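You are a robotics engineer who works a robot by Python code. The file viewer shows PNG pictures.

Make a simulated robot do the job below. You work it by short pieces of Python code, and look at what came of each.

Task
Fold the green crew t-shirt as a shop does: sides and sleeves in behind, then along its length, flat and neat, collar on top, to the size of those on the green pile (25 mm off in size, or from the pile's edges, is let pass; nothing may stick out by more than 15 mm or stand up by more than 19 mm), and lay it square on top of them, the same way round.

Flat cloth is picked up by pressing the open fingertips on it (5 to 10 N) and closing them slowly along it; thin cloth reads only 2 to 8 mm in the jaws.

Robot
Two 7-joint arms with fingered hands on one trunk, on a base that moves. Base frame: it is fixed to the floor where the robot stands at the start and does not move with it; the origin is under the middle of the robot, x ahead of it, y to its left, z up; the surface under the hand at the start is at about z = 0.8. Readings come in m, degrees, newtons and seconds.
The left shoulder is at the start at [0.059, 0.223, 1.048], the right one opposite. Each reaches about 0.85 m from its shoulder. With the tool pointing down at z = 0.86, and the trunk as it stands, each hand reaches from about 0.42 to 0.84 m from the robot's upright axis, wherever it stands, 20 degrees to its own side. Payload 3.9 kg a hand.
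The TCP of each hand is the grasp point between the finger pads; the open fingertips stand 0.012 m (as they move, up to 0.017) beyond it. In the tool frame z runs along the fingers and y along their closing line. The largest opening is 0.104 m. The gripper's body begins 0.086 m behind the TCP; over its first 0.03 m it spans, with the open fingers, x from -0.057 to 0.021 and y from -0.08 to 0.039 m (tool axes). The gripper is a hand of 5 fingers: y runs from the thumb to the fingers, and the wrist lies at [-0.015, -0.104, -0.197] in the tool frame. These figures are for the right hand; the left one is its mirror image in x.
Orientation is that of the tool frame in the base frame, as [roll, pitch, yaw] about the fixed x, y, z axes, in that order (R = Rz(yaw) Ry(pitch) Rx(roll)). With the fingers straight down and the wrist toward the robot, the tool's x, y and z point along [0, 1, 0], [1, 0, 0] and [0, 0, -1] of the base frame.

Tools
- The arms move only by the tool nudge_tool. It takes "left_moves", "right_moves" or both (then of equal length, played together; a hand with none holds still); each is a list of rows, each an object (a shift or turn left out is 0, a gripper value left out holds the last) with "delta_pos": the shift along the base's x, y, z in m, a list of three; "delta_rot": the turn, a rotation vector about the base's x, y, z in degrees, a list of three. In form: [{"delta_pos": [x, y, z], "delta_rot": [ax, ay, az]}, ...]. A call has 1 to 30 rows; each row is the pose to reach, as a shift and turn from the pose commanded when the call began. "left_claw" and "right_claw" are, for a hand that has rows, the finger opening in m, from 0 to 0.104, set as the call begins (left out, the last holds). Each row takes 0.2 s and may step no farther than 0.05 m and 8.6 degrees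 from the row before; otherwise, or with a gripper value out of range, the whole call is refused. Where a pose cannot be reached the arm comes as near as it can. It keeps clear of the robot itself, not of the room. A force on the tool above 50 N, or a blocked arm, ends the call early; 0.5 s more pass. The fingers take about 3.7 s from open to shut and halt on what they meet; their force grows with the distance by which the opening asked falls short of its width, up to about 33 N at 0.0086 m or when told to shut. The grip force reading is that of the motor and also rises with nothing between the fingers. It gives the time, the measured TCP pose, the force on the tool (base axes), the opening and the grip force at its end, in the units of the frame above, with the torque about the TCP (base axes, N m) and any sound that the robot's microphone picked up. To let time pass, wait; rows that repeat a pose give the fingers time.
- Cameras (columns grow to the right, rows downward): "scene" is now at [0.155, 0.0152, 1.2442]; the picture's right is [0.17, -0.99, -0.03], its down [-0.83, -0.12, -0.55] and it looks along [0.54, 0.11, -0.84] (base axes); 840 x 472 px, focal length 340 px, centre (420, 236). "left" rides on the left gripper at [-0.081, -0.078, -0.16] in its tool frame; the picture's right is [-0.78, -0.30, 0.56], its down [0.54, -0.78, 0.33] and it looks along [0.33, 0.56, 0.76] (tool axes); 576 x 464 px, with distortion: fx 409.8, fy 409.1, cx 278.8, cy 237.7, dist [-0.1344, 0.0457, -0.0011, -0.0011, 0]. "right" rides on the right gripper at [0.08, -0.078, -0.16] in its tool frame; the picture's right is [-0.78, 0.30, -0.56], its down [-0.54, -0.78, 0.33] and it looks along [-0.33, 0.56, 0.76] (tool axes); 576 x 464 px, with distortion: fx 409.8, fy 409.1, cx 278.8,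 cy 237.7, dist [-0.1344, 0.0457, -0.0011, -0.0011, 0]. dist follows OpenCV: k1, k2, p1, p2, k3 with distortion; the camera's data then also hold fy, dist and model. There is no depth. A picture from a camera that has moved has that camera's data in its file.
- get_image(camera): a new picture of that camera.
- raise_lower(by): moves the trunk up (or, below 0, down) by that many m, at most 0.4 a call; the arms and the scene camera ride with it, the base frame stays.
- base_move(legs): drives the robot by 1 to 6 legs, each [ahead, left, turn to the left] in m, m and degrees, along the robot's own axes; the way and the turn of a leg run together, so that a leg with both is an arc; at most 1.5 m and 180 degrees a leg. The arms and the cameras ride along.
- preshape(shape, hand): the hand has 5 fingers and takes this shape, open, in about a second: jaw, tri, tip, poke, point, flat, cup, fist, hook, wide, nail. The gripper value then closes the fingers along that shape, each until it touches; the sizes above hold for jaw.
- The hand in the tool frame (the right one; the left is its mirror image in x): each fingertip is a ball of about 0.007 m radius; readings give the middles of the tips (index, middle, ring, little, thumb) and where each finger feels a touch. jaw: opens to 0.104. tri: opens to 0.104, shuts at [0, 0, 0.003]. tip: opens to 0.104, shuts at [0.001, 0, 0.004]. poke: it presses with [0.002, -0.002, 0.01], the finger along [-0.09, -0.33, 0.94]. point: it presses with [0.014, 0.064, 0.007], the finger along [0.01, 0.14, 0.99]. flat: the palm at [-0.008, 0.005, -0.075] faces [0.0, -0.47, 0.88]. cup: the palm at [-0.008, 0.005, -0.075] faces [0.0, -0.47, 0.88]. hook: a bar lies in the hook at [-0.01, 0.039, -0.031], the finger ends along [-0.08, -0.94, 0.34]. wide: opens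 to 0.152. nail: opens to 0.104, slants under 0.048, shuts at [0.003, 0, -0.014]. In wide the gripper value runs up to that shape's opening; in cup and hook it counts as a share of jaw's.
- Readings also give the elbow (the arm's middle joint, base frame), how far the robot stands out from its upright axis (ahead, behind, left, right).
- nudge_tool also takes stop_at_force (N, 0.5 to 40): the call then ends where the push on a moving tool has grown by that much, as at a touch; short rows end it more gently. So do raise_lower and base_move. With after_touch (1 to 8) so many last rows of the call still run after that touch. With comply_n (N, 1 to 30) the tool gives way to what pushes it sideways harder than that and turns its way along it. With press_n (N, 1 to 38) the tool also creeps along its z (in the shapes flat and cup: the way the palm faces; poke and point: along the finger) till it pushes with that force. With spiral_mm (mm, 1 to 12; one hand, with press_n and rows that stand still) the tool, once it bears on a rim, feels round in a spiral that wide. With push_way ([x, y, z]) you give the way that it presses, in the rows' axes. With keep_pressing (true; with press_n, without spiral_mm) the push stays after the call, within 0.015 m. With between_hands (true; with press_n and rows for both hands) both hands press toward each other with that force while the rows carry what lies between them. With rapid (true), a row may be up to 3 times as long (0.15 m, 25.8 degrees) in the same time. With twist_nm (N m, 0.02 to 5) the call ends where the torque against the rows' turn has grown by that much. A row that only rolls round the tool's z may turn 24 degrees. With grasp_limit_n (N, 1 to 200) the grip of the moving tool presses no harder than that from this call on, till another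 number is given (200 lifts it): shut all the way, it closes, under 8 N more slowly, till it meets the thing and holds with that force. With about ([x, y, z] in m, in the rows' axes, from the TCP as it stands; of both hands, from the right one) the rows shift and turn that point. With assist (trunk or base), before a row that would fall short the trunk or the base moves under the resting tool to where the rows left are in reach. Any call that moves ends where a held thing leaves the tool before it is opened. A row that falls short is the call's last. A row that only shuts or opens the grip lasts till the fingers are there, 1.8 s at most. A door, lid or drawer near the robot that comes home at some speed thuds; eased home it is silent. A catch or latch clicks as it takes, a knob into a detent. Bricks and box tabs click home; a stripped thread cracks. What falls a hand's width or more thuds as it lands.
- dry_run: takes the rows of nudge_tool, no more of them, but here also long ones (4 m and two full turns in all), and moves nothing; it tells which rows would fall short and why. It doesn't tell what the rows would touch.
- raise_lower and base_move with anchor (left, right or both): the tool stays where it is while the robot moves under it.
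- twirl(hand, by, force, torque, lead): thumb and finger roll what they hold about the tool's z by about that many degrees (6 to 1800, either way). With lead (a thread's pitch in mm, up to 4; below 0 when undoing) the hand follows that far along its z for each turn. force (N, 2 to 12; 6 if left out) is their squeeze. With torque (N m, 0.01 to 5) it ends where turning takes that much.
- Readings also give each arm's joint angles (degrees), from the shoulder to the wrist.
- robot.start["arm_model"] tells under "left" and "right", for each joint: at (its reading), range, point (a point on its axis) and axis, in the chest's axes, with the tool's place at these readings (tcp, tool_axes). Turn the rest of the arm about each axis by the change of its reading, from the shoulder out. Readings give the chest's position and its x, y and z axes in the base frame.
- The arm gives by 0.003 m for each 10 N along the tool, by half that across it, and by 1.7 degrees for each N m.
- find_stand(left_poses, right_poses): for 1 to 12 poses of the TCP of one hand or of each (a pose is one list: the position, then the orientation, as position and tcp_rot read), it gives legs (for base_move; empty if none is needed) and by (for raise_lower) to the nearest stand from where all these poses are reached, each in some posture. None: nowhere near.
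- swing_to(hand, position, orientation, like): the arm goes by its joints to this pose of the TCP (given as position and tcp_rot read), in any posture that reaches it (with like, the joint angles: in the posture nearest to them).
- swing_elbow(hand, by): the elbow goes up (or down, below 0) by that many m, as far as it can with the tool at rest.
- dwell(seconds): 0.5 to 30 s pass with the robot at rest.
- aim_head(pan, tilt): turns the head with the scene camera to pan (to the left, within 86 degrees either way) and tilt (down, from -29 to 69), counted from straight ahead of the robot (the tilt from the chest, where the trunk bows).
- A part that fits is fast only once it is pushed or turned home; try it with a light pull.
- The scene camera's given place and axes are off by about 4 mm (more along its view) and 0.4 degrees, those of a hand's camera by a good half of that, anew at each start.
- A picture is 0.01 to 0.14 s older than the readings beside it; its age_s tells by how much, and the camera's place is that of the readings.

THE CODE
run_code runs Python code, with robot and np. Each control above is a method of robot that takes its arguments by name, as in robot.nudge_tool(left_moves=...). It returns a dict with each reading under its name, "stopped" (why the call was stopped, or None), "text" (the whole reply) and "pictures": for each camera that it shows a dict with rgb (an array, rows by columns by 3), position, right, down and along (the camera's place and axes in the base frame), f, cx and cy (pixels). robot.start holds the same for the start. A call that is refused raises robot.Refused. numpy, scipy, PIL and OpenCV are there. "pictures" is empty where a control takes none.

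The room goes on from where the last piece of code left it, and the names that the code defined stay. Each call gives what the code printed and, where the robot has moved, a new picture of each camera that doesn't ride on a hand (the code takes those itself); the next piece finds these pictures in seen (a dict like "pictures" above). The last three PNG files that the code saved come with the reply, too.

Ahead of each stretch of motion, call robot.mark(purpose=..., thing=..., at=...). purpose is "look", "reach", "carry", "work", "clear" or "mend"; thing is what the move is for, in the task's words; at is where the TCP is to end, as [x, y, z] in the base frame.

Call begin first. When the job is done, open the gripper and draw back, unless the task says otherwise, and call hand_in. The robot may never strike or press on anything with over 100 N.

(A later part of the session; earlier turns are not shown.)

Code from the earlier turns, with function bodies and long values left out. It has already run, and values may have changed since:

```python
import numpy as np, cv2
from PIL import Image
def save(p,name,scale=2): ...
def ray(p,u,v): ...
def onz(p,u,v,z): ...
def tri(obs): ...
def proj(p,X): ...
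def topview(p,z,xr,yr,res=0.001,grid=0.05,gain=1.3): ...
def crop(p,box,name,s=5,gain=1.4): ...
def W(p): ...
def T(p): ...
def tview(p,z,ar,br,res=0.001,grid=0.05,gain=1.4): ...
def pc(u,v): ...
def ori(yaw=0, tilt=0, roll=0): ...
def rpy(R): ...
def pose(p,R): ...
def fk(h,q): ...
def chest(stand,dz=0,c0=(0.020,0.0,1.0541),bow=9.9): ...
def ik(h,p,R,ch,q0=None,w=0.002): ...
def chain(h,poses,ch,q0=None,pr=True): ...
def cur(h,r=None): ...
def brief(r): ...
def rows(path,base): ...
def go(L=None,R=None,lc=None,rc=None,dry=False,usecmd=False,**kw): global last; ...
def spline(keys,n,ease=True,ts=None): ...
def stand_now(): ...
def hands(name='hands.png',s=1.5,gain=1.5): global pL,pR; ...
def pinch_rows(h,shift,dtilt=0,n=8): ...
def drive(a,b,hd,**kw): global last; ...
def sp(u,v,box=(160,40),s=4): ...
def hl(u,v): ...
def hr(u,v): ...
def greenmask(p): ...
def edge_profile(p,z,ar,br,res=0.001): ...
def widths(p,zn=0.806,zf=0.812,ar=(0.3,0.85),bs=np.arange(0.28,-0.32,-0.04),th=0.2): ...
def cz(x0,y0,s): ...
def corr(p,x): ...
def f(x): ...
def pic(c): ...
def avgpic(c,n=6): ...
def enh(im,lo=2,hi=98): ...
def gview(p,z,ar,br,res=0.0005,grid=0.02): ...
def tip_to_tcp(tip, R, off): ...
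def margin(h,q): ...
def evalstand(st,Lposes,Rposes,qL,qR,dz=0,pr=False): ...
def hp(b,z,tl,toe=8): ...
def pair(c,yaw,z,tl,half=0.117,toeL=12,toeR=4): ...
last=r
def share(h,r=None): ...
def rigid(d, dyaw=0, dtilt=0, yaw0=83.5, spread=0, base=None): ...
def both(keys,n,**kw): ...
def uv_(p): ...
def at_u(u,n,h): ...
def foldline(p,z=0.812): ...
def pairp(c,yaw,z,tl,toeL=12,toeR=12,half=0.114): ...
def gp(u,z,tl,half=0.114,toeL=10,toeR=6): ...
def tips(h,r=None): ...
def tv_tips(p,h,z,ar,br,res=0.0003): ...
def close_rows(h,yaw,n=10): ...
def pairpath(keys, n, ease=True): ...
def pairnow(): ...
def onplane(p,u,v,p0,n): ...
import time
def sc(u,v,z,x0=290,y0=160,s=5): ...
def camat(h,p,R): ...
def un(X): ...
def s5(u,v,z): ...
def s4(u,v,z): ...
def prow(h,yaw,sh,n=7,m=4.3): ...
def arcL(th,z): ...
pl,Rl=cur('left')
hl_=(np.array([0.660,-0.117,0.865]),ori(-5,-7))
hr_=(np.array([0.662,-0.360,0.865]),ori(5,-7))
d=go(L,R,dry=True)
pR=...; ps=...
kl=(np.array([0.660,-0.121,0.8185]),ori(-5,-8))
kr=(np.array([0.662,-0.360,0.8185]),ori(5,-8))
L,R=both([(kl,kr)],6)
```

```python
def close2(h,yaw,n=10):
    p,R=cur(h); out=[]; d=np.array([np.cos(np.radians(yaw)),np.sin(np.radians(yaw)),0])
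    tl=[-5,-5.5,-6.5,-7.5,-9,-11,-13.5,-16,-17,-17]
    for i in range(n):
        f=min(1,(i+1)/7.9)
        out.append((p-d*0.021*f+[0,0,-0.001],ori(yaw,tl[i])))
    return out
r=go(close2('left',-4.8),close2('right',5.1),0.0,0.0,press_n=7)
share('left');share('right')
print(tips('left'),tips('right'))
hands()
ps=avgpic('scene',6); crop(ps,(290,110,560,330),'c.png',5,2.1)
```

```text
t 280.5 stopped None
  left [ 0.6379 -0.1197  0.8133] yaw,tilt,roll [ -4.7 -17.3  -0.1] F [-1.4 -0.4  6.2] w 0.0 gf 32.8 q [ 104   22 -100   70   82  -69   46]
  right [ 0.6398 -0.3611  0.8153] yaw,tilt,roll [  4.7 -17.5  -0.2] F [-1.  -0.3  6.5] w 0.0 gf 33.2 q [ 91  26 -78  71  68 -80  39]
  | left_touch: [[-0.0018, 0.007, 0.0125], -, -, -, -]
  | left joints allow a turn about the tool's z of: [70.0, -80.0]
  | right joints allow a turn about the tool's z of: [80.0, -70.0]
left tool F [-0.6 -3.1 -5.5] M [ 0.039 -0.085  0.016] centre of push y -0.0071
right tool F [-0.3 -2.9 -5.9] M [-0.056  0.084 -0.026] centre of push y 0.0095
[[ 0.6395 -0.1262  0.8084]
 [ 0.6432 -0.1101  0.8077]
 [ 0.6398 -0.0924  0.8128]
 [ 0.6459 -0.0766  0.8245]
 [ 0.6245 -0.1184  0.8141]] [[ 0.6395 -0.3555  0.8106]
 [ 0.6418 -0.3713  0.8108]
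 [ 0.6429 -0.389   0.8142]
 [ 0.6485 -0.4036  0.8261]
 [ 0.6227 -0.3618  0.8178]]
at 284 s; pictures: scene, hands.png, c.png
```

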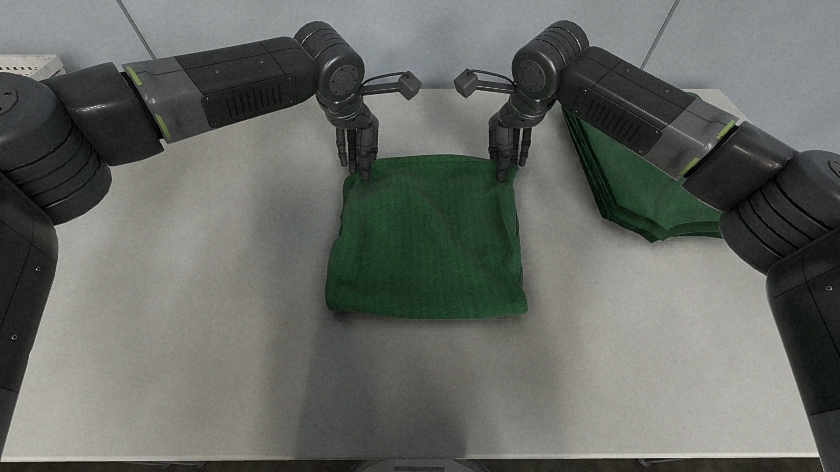

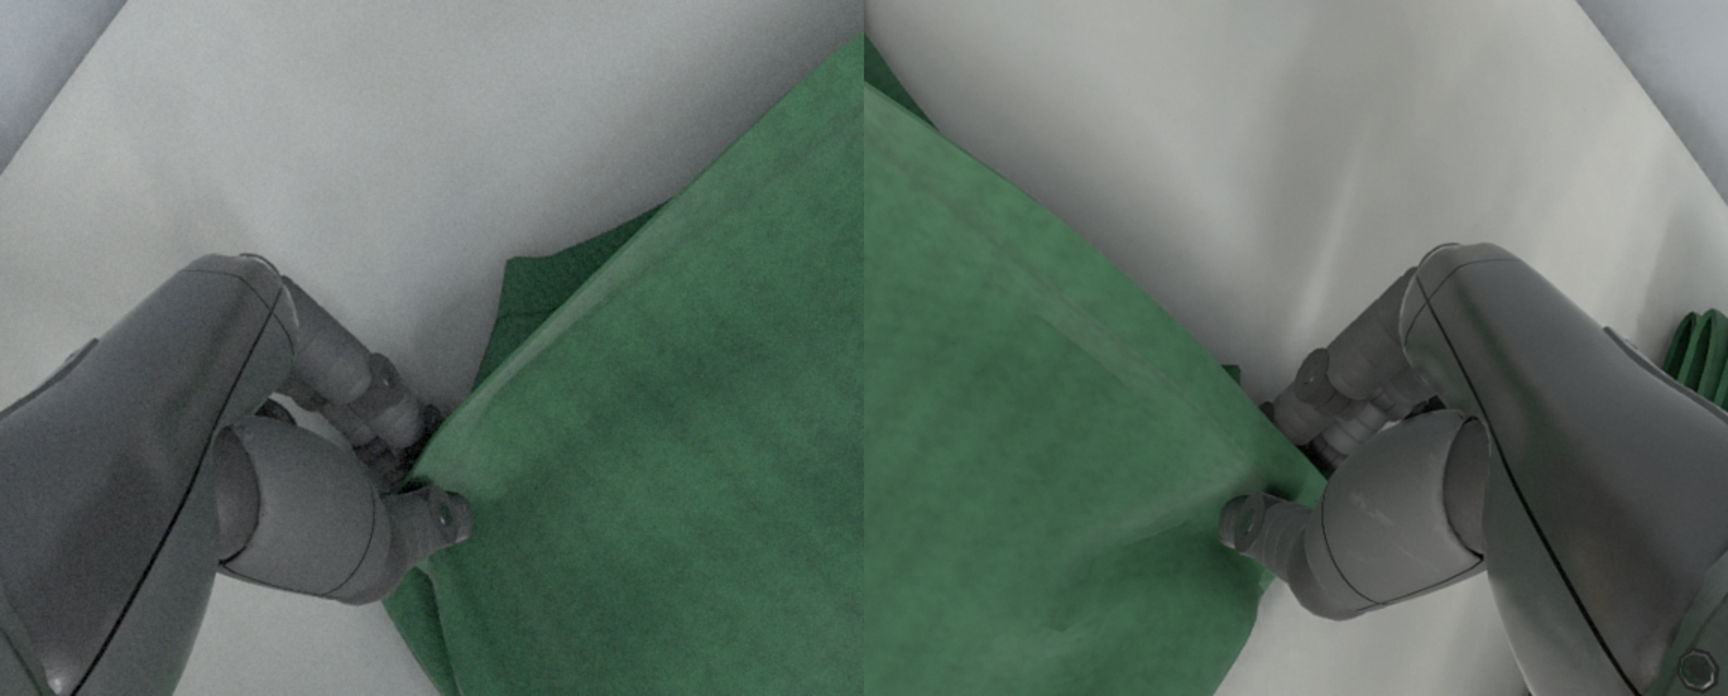

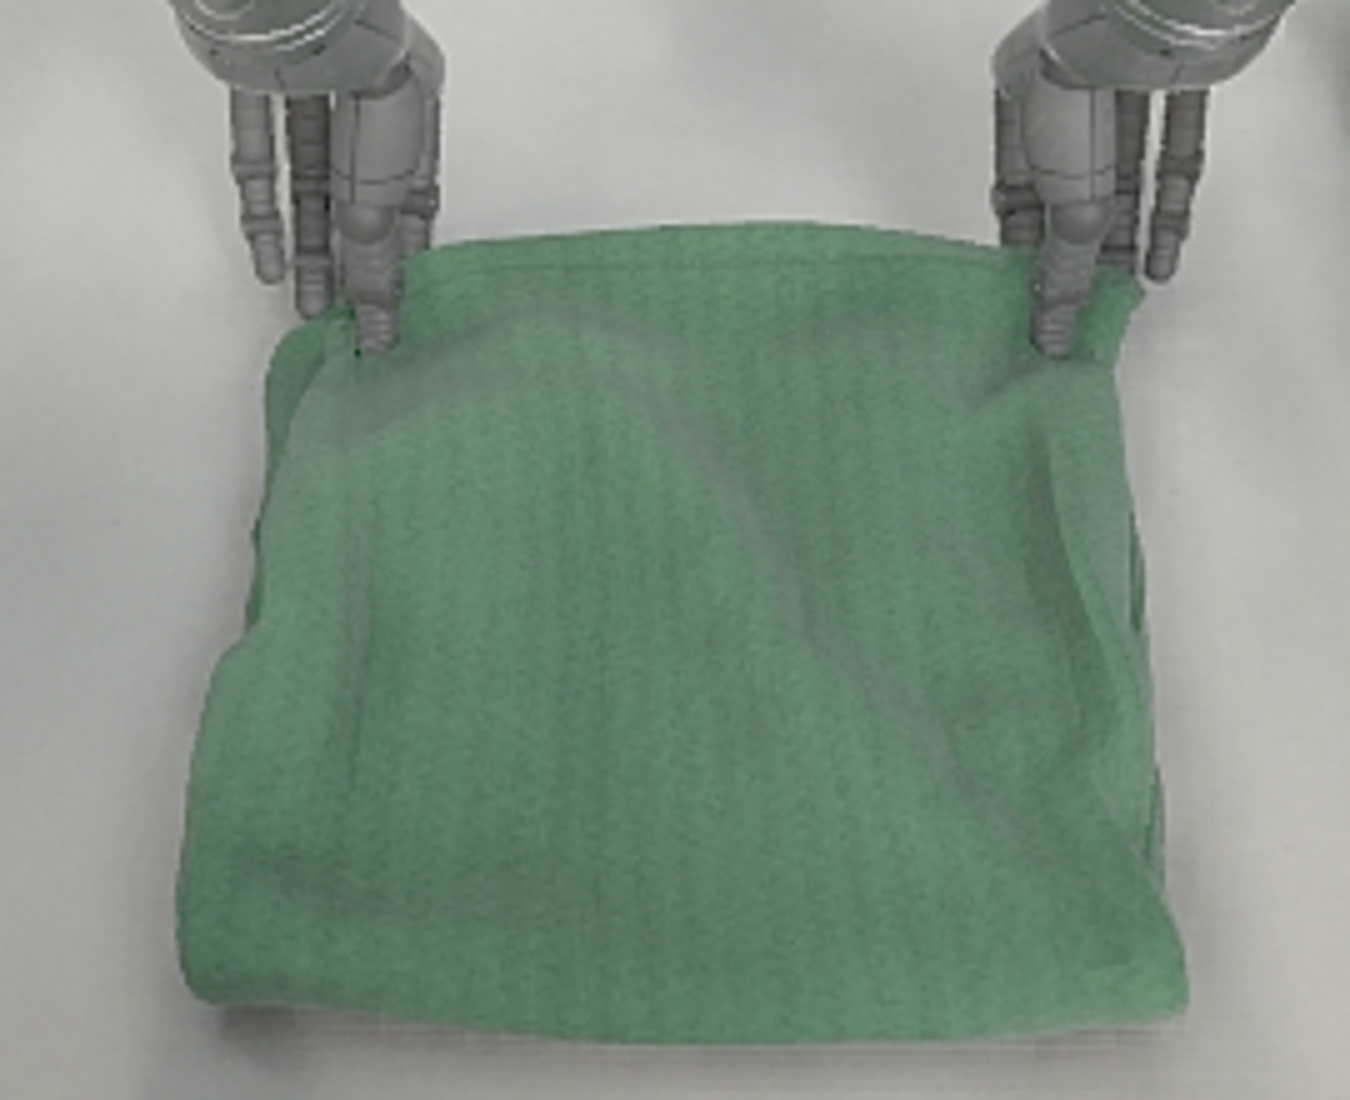

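```python
k0=pairnow(); print(np.round(k0,3)); HF=k0[7]; B=k0[1]
robot.mark(purpose="carry",thing="folded green t-shirt onto the green pile",at=[float(x) for x in W([0.57,-0.772,0.89])])
L,R=pairpath([k0,(0.634,B,0.86,0,-12,5,5,HF),(0.615,B,0.925,0,-3,5,5,HF)],9)
r=go(L,R)
hands()
ps=avgpic('scene',6); crop(ps,(290,70,560,330),'c.png',5,2.1)
```

```text
[  0.639  -0.24    0.814   0.454 -17.456   4.95    4.084   0.121]
t 286.5 stopped None
  left [ 0.6149 -0.1189  0.9222] yaw,tilt,roll [-5.2 -3.4  0.1] F [ 0.1 -0.  -0.1] w 0.0 gf 33.7 q [115  31 -98  92  75 -71  59]
  right [ 0.6148 -0.362   0.9206] yaw,tilt,roll [ 5.  -3.2  0.2] F [-0.2 -0.1 -0.6] w 0.0 gf 32.9 q [ 98  36 -74  93  63 -84  50]
  | left joints allow a turn about the tool's z of: [110.0, -110.0]
  | right joints allow a turn about the tool's z of: [120.0, -110.0]
at 288 s; pictures: scene, hands.png, c.png
```

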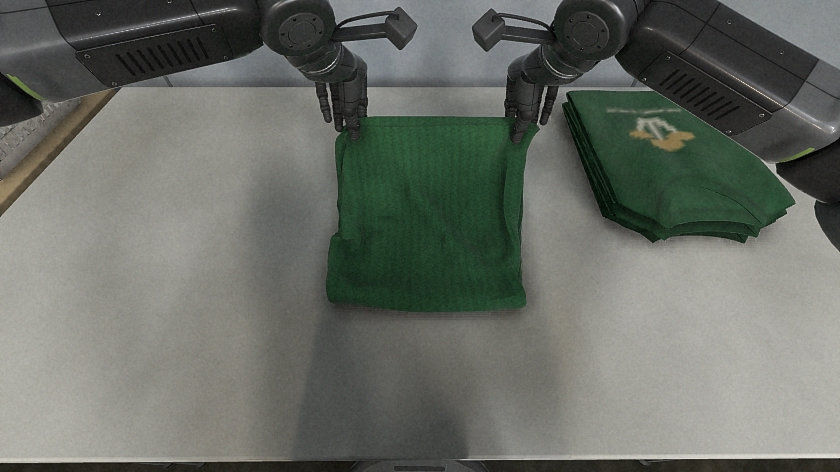

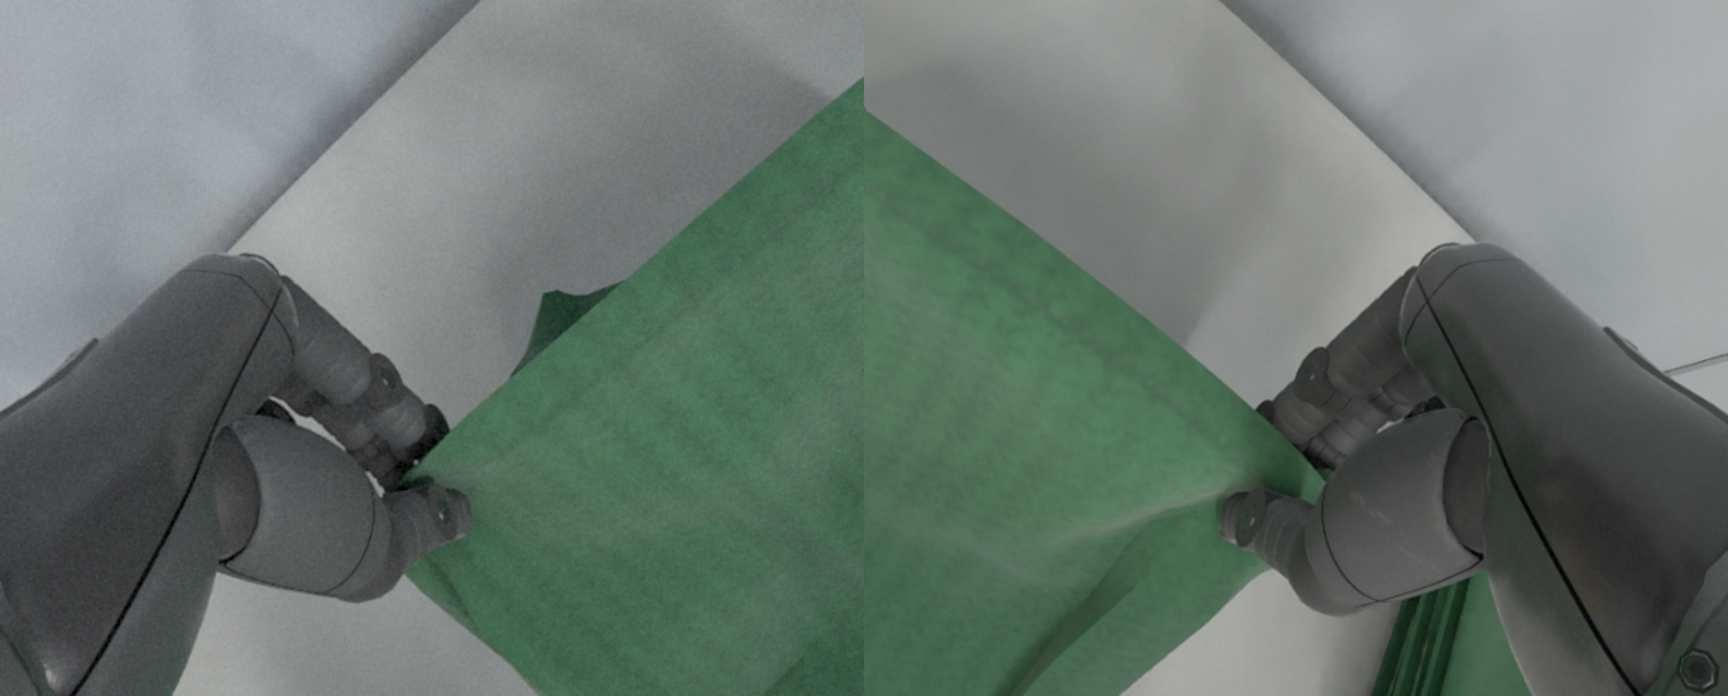

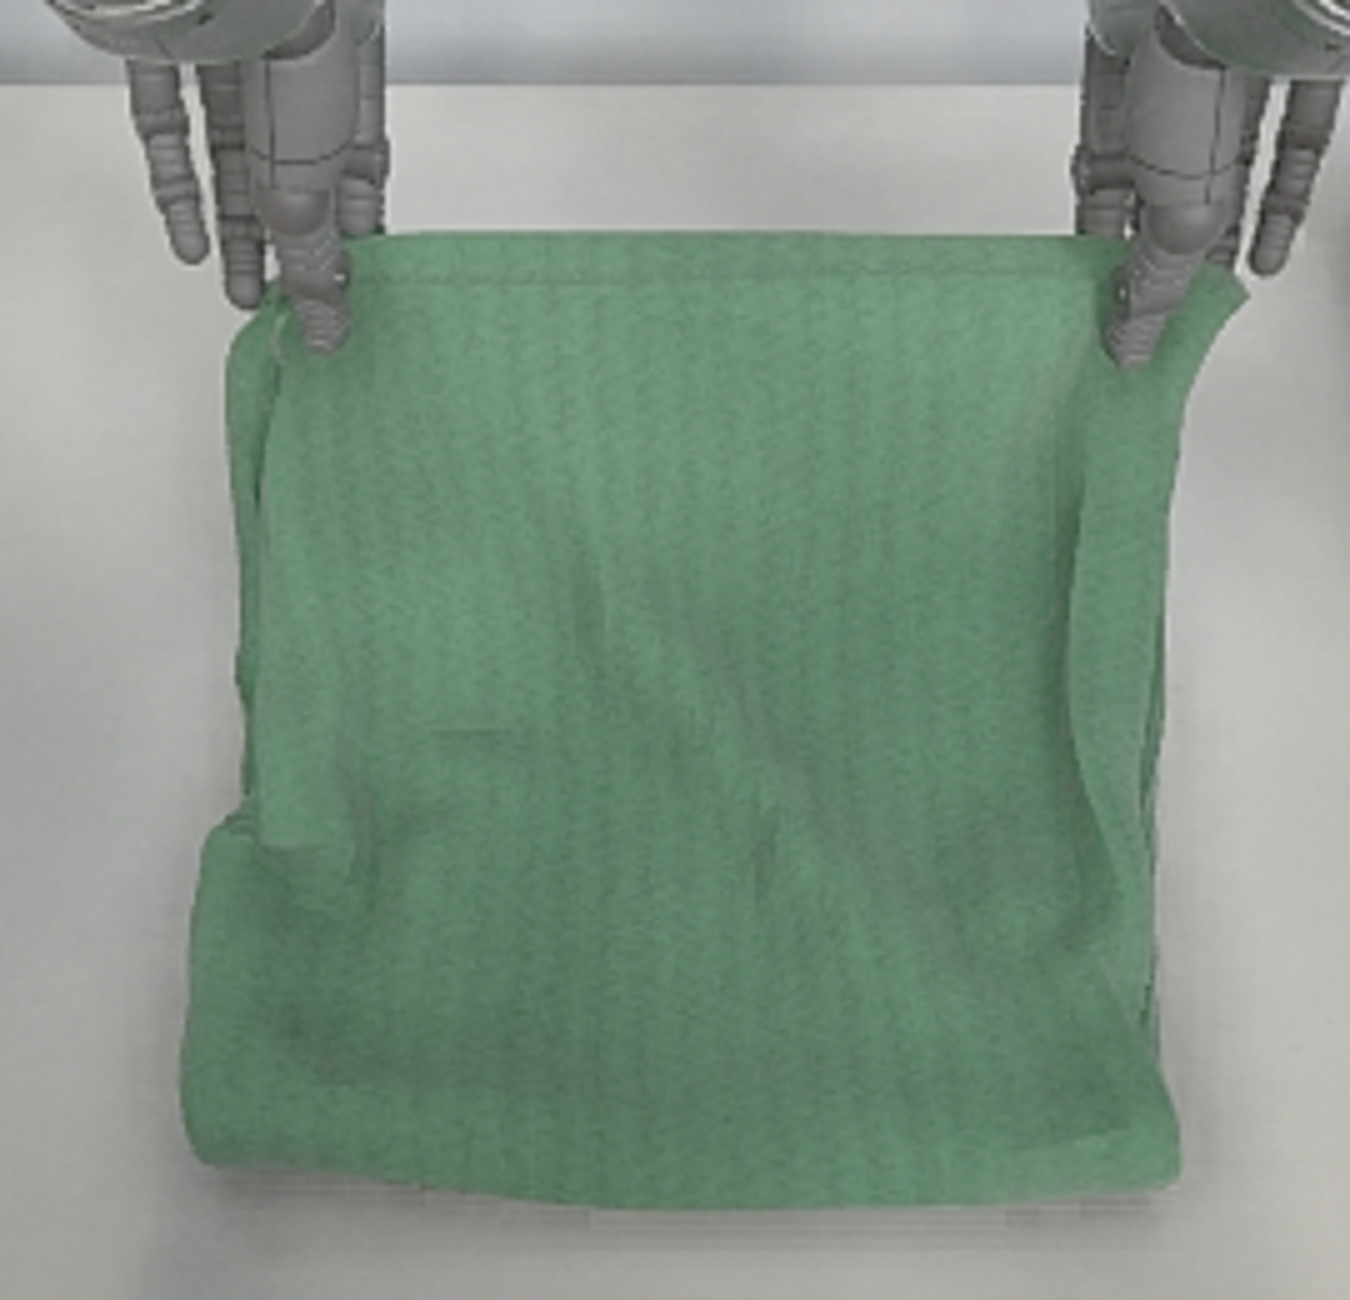

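```python
k0=pairnow(); HF=0.120
L,R=pairpath([k0,(0.585,B,1.01,0,8,5,5,HF),(0.585,B-0.003,1.10,0.5,18,5,5,HF),(0.64,B-0.012,1.165,1.5,27,5,5,HF),(0.728,-0.264,1.185,3,33,5,5,HF)],22)
d=robot.dry_run(left_moves=rows(L,cur('left')),right_moves=rows(R,cur('right'))); print(d['text'].split('\nleft fingertips')[0][:900])
if 'every row' in d['text']:
    r=go(L,R)
    time.sleep(1.5)
    hands()
    ps=avgpic('scene',6); crop(ps,(320,0,580,180),'c.png',6,2.1)
```

```text
every row is in reach
t 293.7 stopped None
  left [ 0.7222 -0.1451  1.1844] yaw,tilt,roll [-3.  33.   2.7] F [ 0.1 -0.  -0.3] w 0.0 gf 33.0 q [130  20 -93  72  57 -64  58]
  right [ 0.7352 -0.384   1.1846] yaw,tilt,roll [ 9.1 33.  -3.5] F [ 0.4  0.2 -0.5] w 0.0 gf 33.0 q [114  29 -66  72  51 -66  34]
  | left joints allow a turn about the tool's z of: [80.0, -70.0]
  | right joints allow a turn about the tool's z of: [90.0, -70.0]
at 295 s; pictures: scene, hands.png, c.png
```

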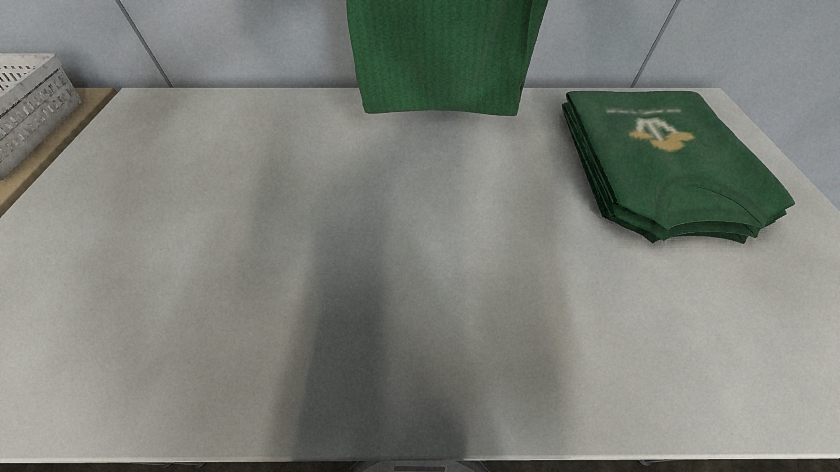

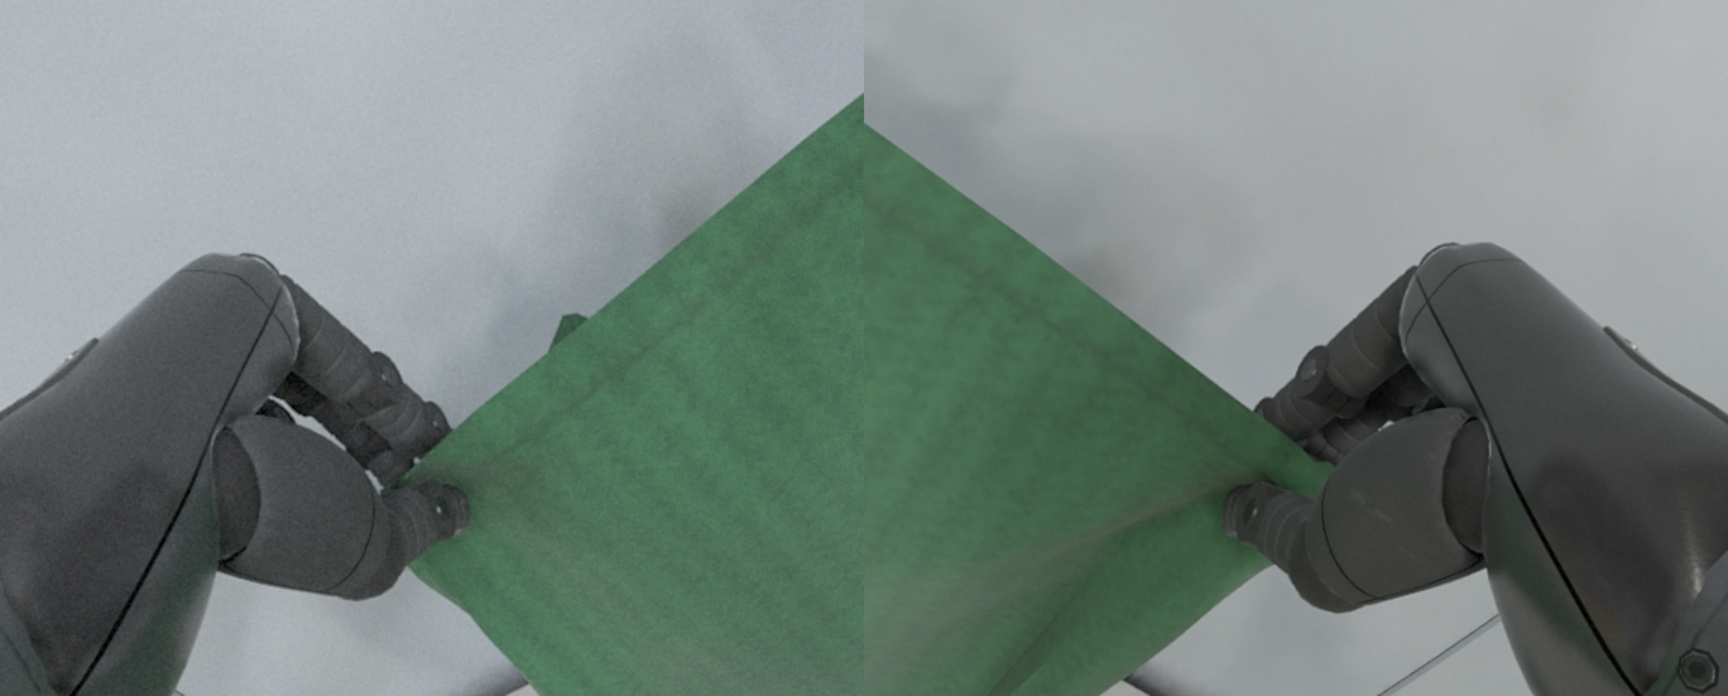

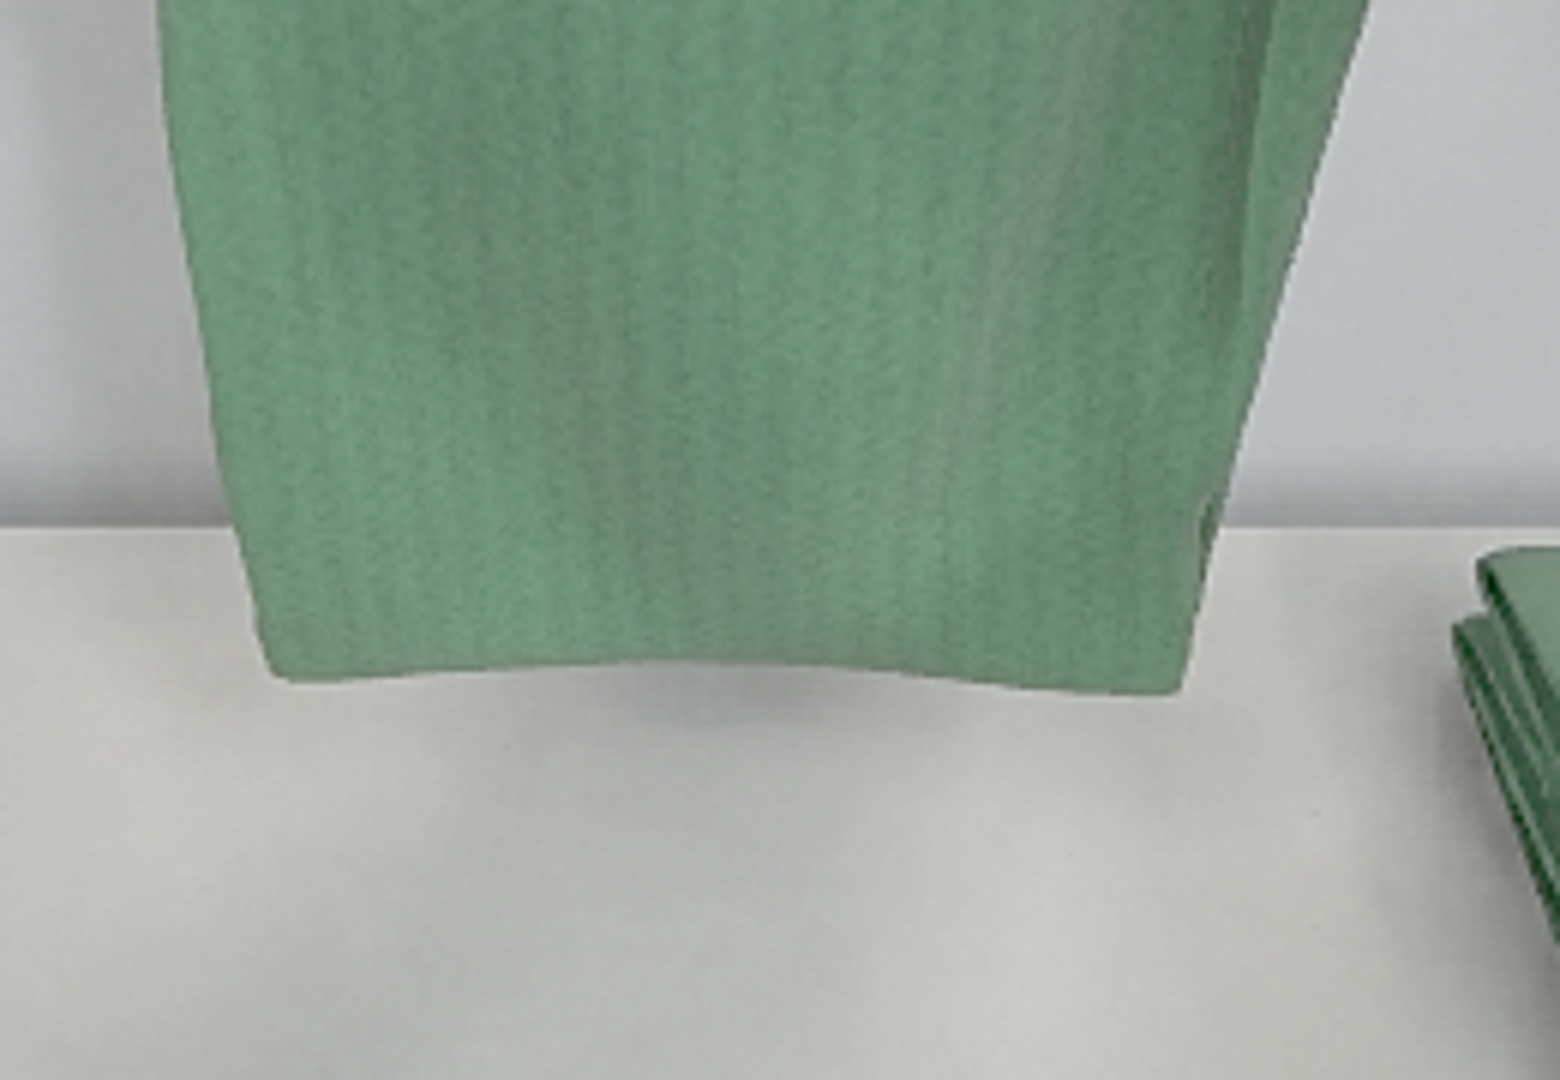

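```python
k=pairnow(); print(np.round(k,3))
n=np.array([np.cos(np.radians(k[3])),np.sin(np.radians(k[3])),0]); e=np.array([n[1],-n[0],0]); m=np.array(k[:3])
zs=[]
for off in (-0.015,0,0.015):
    out=[]
    for nm,(u,v) in dict(bl=(272,676),bm=(700,660),br=(1182,690),ml=(200,330),mr=(1275,330),tl=(158,2),tr=(1368,2)).items():
        X=onplane(ps,320+u/6-0.42,v/6-0.42,m+off*n,n); out.append('%s %.3f %.3f'%(nm,(X-m)@e,X[2]))
        if off==0 and nm[0]=='b': zs.append(X[2])
    print(off,out)
if min(zs)>0.872:
    r=drive(0.085,-0.587,-2.7)
    time.sleep(2.0)
    k=pairnow(); print(np.round(k,3))
    ps=avgpic('scene',8); crop(ps,(320,0,620,300),'c.png',4,2.0)
```

```text
[ 0.729 -0.265  1.184  3.108 33.107  5.116  5.01   0.12 ]
-0.015 ['bl -0.148 0.887', 'bm -0.021 0.889', 'br 0.127 0.875', 'ml -0.153 0.988', 'mr 0.127 0.982', 'tl -0.152 1.061', 'tr 0.129 1.057']
0 ['bl -0.150 0.878', 'bm -0.019 0.879', 'br 0.133 0.865', 'ml -0.156 0.981', 'mr 0.133 0.975', 'tl -0.154 1.056', 'tr 0.134 1.052']
0.015 ['bl -0.152 0.868', 'bm -0.018 0.870', 'br 0.138 0.855', 'ml -0.158 0.974', 'mr 0.138 0.968', 'tl -0.156 1.051', 'tr 0.140 1.047']
at 295 s; pictures: none, as the robot has not moved
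```

```python
print(pairnow()); print(stand_now())
ps=avgpic('scene',3)
from PIL import Image
Image.fromarray(ps['rgb'].astype('uint8')).resize((1680,944),Image.LANCZOS).save('s.png')
hands()
```

```text
(np.float64(0.7286894312567821), np.float64(-0.26452830713303166), np.float64(1.1844999999999999), np.float64(3.108442083075176), np.float64(33.10685090704397), np.float64(5.115878433821461), np.float64(5.009689256621984), np.float64(0.11960678283441956))
(np.float64(0.011062778517602496), np.float64(-0.22271790438011596), -0.20000000000000107)
at 295 s; pictures: s.png, hands.png
```

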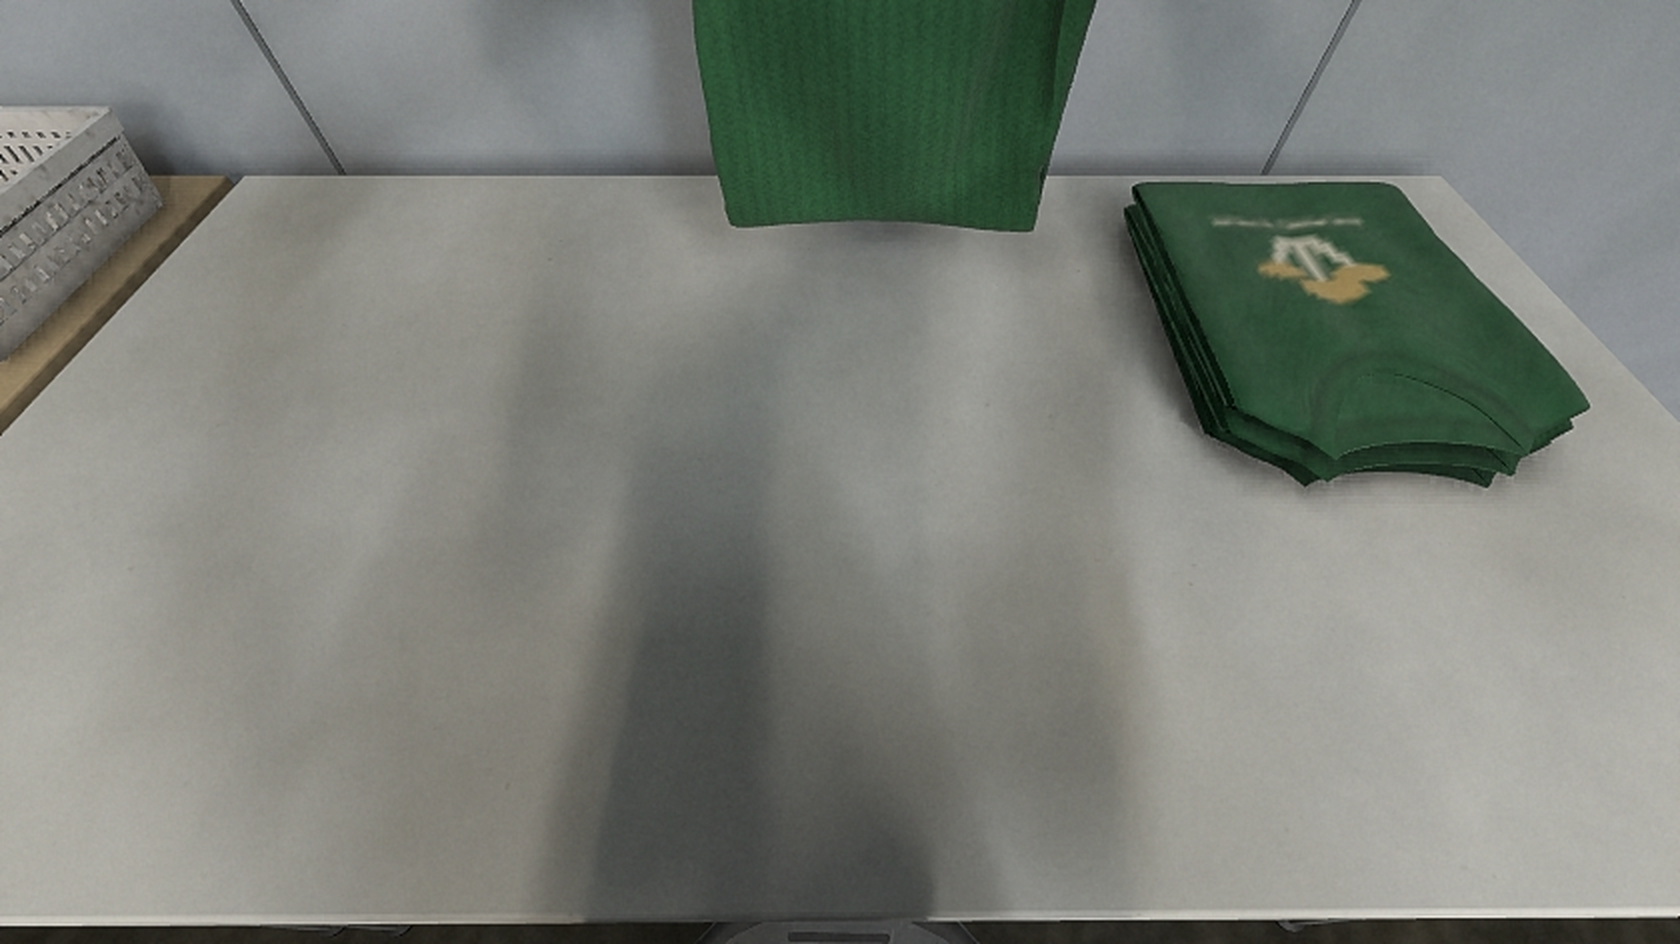

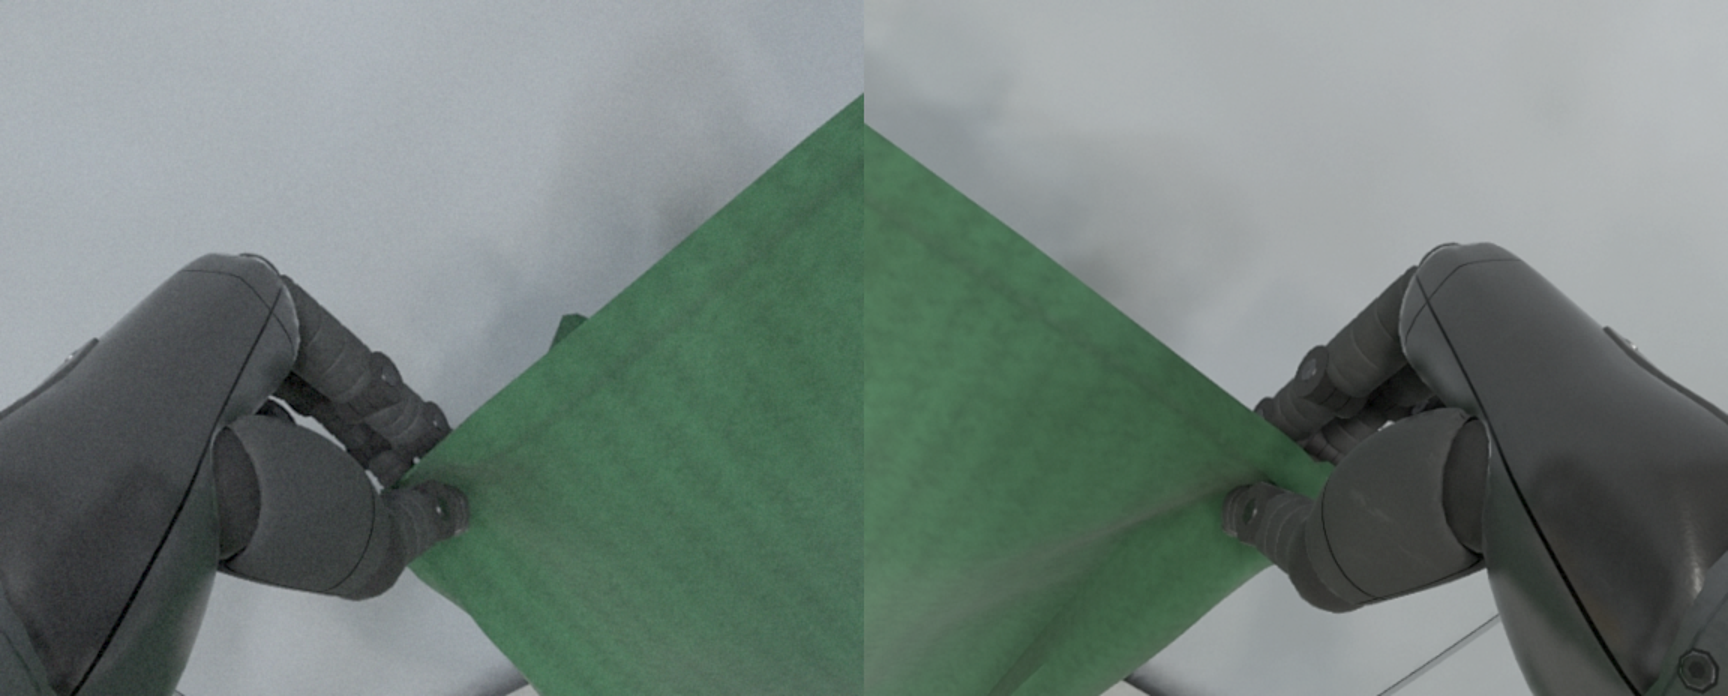

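```python
robot.mark(purpose='carry',thing='green crew t-shirt',at=list(W(np.array([0.82,-0.665,1.207]))))
k0=pairnow()
L,R=pairpath([k0,(0.745,k0[1]-0.002,1.207,3.3,36,5,5,0.116)],4)
r=go(L,R)
if not r['stopped']:
    drive(0.085,-0.587,-2.7)
    print(pairnow())
ps=avgpic('scene',3)
Image.fromarray(ps['rgb'].astype('uint8')).resize((1680,944),Image.LANCZOS).save('s.png')
hands()
```

```text
t 296.2 stopped None
  left [ 0.7385 -0.1499  1.2072] yaw,tilt,roll [-2.9 35.8  3.9] F [ 0.2 -0.  -0.3] w 0.0 gf 32.9 q [130  17 -92  66  55 -62  56]
  right [ 0.7515 -0.3825  1.2072] yaw,tilt,roll [ 9.1 36.  -3.5] F [0.3 0.  0. ] w 0.0 gf 33.2 q [115  26 -65  67  50 -62  31]
  | left joints allow a turn about the tool's z of: [70.0, -60.0]
  | right joints allow a turn about the tool's z of: [80.0, -60.0]
leg [0.08313814371138031, -0.3623232398190729, -2.499999999999999]
t 299.3 stopped None
  left [ 0.8153 -0.5422  1.2069] yaw,tilt,roll [-5.3 35.7  3.9] F [ 0.1 -0.  -0.1] w 0.0 gf 33.1 q [130  17 -92  66  55 -62  56]
  right [ 0.8188 -0.7755  1.2063] yaw,tilt,roll [ 6.8 36.  -3.5] F [ 0.6 -0.  -0.1] w 0.0 gf 32.7 q [115  26 -65  67  50 -62  31]
stand (np.float64(0.08738586504200853), np.float64(-0.5809649650287527), -2.5)
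(np.float64(0.8170713700662249), np.float64(-0.6588234825946189), np.float64(1.2066), np.float64(0.8470759067870827), np.float64(35.995975344341375), np.float64(4.990865031357959), np.float64(4.842439243371011), np.float64(0.11665228244659419))
at 300 s; pictures: scene, s.png, hands.png
```

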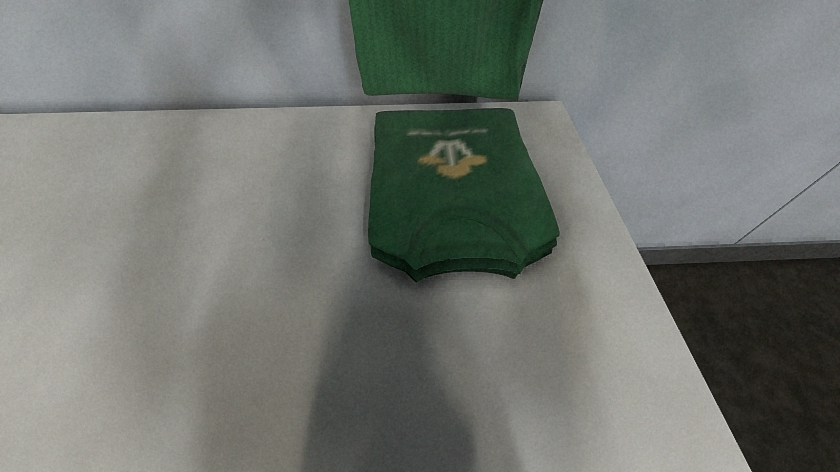

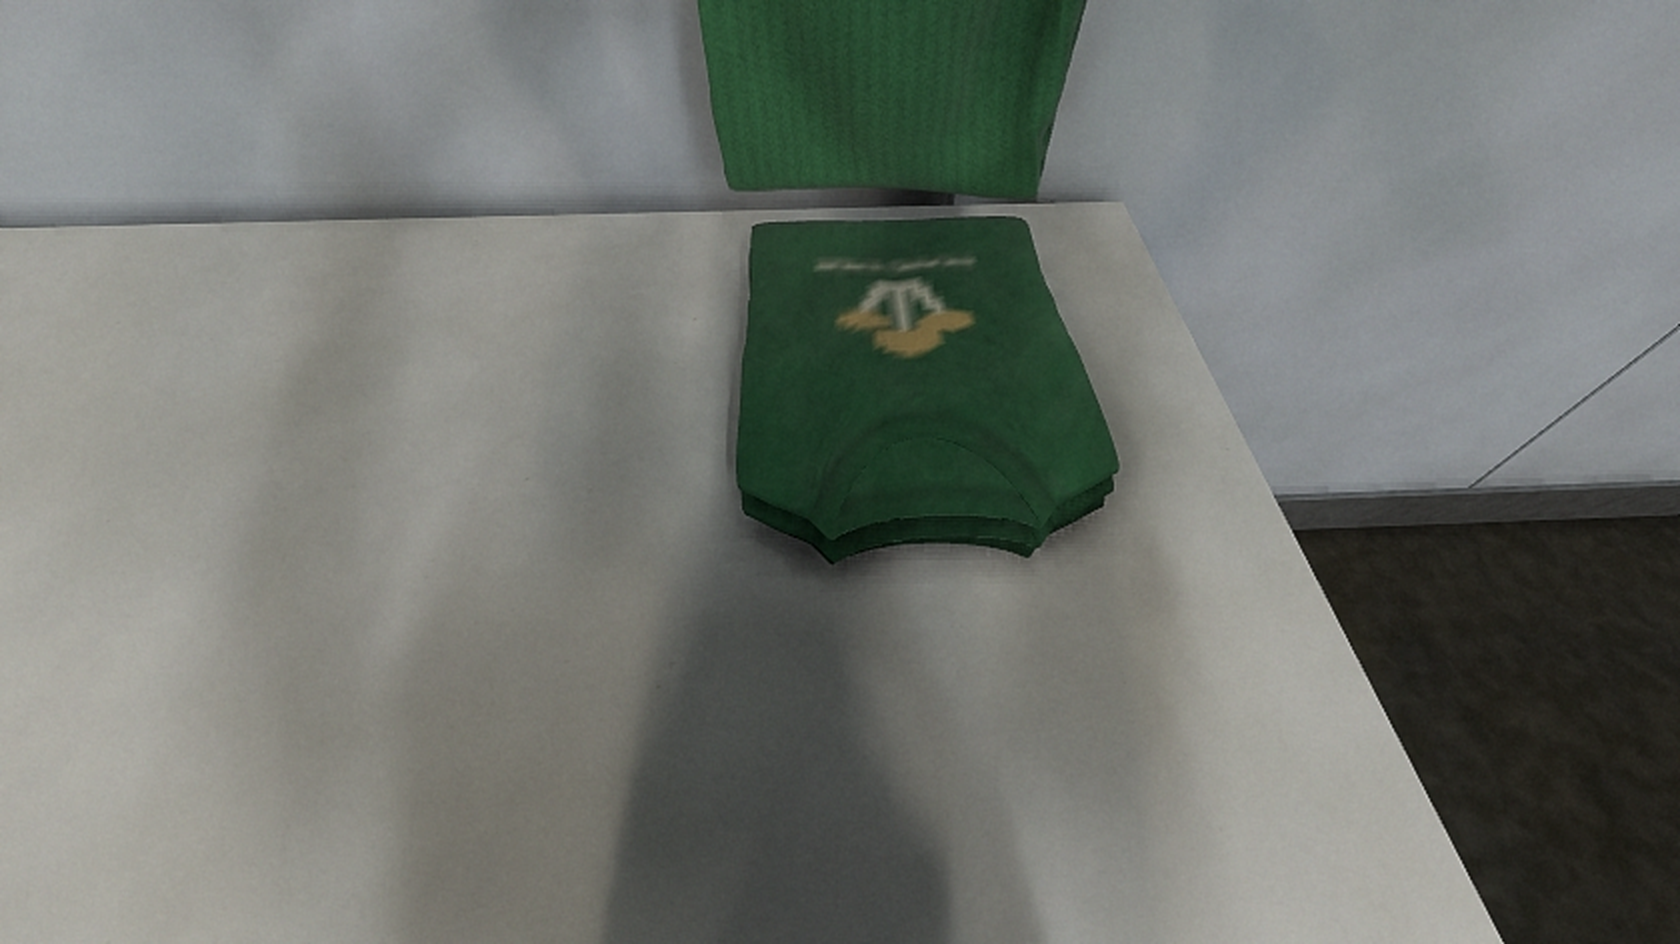

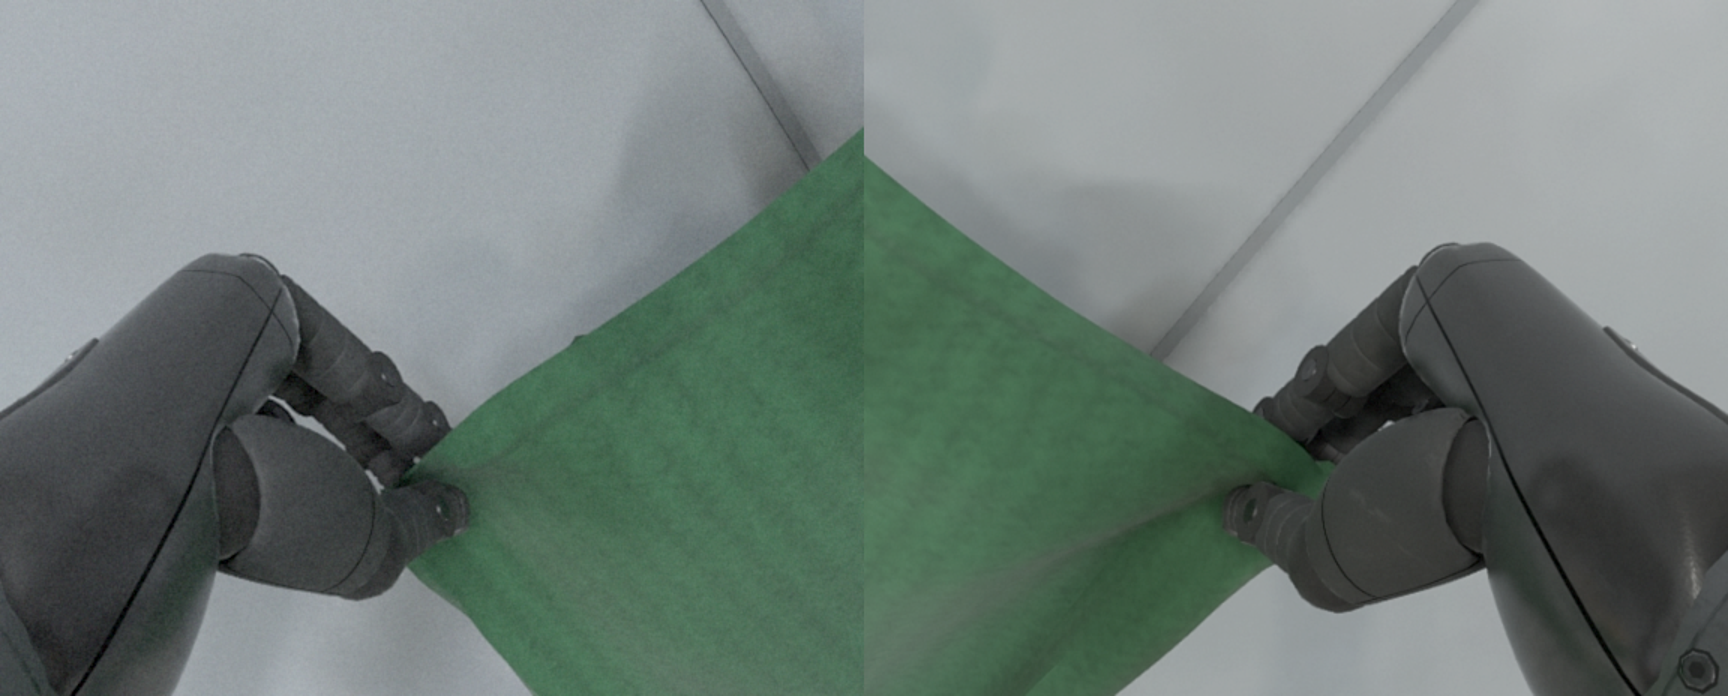

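```python
import time
def gmask(p):
    im=np.asarray(p['rgb']).astype(float); return (im[...,1]-0.5*(im[...,0]+im[...,2]))>12
for i in range(6):
    p=pic('scene'); m=gmask(p)
    row=np.where(m[85])[0]; col=[np.where(m[:104,u])[0].max() for u in (372,440,510)]
    print(i,row.min(),row.max(),col); time.sleep(0.15)
ps=avgpic('scene',5)
crop(ps,(330,0,600,300),'c.png',5)
print(T(ps['position']))
for nm,(u,v) in dict(FL=(752,227),FR=(1026,218),SL=(738,487),SR=(1119,467),CL=(832,540),CR=(1045,527)).items():
    print(nm,T(onz(ps,u/2-0.25,v/2-0.25,0.85)).round(4))
for a in (0.81,0.82,0.83):
    print(a,[T(onplane(ps,u/2-0.25,v/2-0.25,W(np.array([a,-0.66,1])),W(np.array([1.,0,0])))).round(3) for u,v in ((729,189),(880,189),(1037,196),(698,2),(1086,2))])
```

```text
0 362 519 [np.int64(94), np.int64(92), np.int64(98)]
1 362 520 [np.int64(94), np.int64(92), np.int64(98)]
2 362 520 [np.int64(94), np.int64(92), np.int64(98)]
3 362 519 [np.int64(94), np.int64(92), np.int64(98)]
4 362 519 [np.int64(94), np.int64(93), np.int64(98)]
5 362 519 [np.int64(94), np.int64(92), np.int64(98)]
[ 0.2446 -0.588   1.244 ]
FL [ 0.8362 -0.5213  0.85  ]
FR [ 0.8437 -0.7927  0.85  ]
SL [ 0.5245 -0.5254  0.85  ]
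SR [ 0.534  -0.8001  0.85  ]
CL [ 0.4791 -0.5908  0.85  ]
CR [ 0.4849 -0.7357  0.85  ]
0.81 [array([ 0.81 , -0.656,  0.841]), array([ 0.81 , -0.822,  0.82 ]), array([ 0.81 , -1.018,  0.785]), array([ 0.81 , -0.652,  1.014]), array([ 0.81 , -1.017,  0.987])]
0.82 [array([ 0.82 , -0.656,  0.835]), array([ 0.82 , -0.825,  0.813]), array([ 0.82 , -1.024,  0.779]), array([ 0.82 , -0.652,  1.011]), array([ 0.82 , -1.023,  0.984])]
0.83 [array([ 0.83 , -0.657,  0.829]), array([ 0.83 , -0.828,  0.807]), array([ 0.83 , -1.03 ,  0.772]), array([ 0.83 , -0.652,  1.007]), array([ 0.83 , -1.029,  0.98 ])]
at 300 s; pictures: c.png
```

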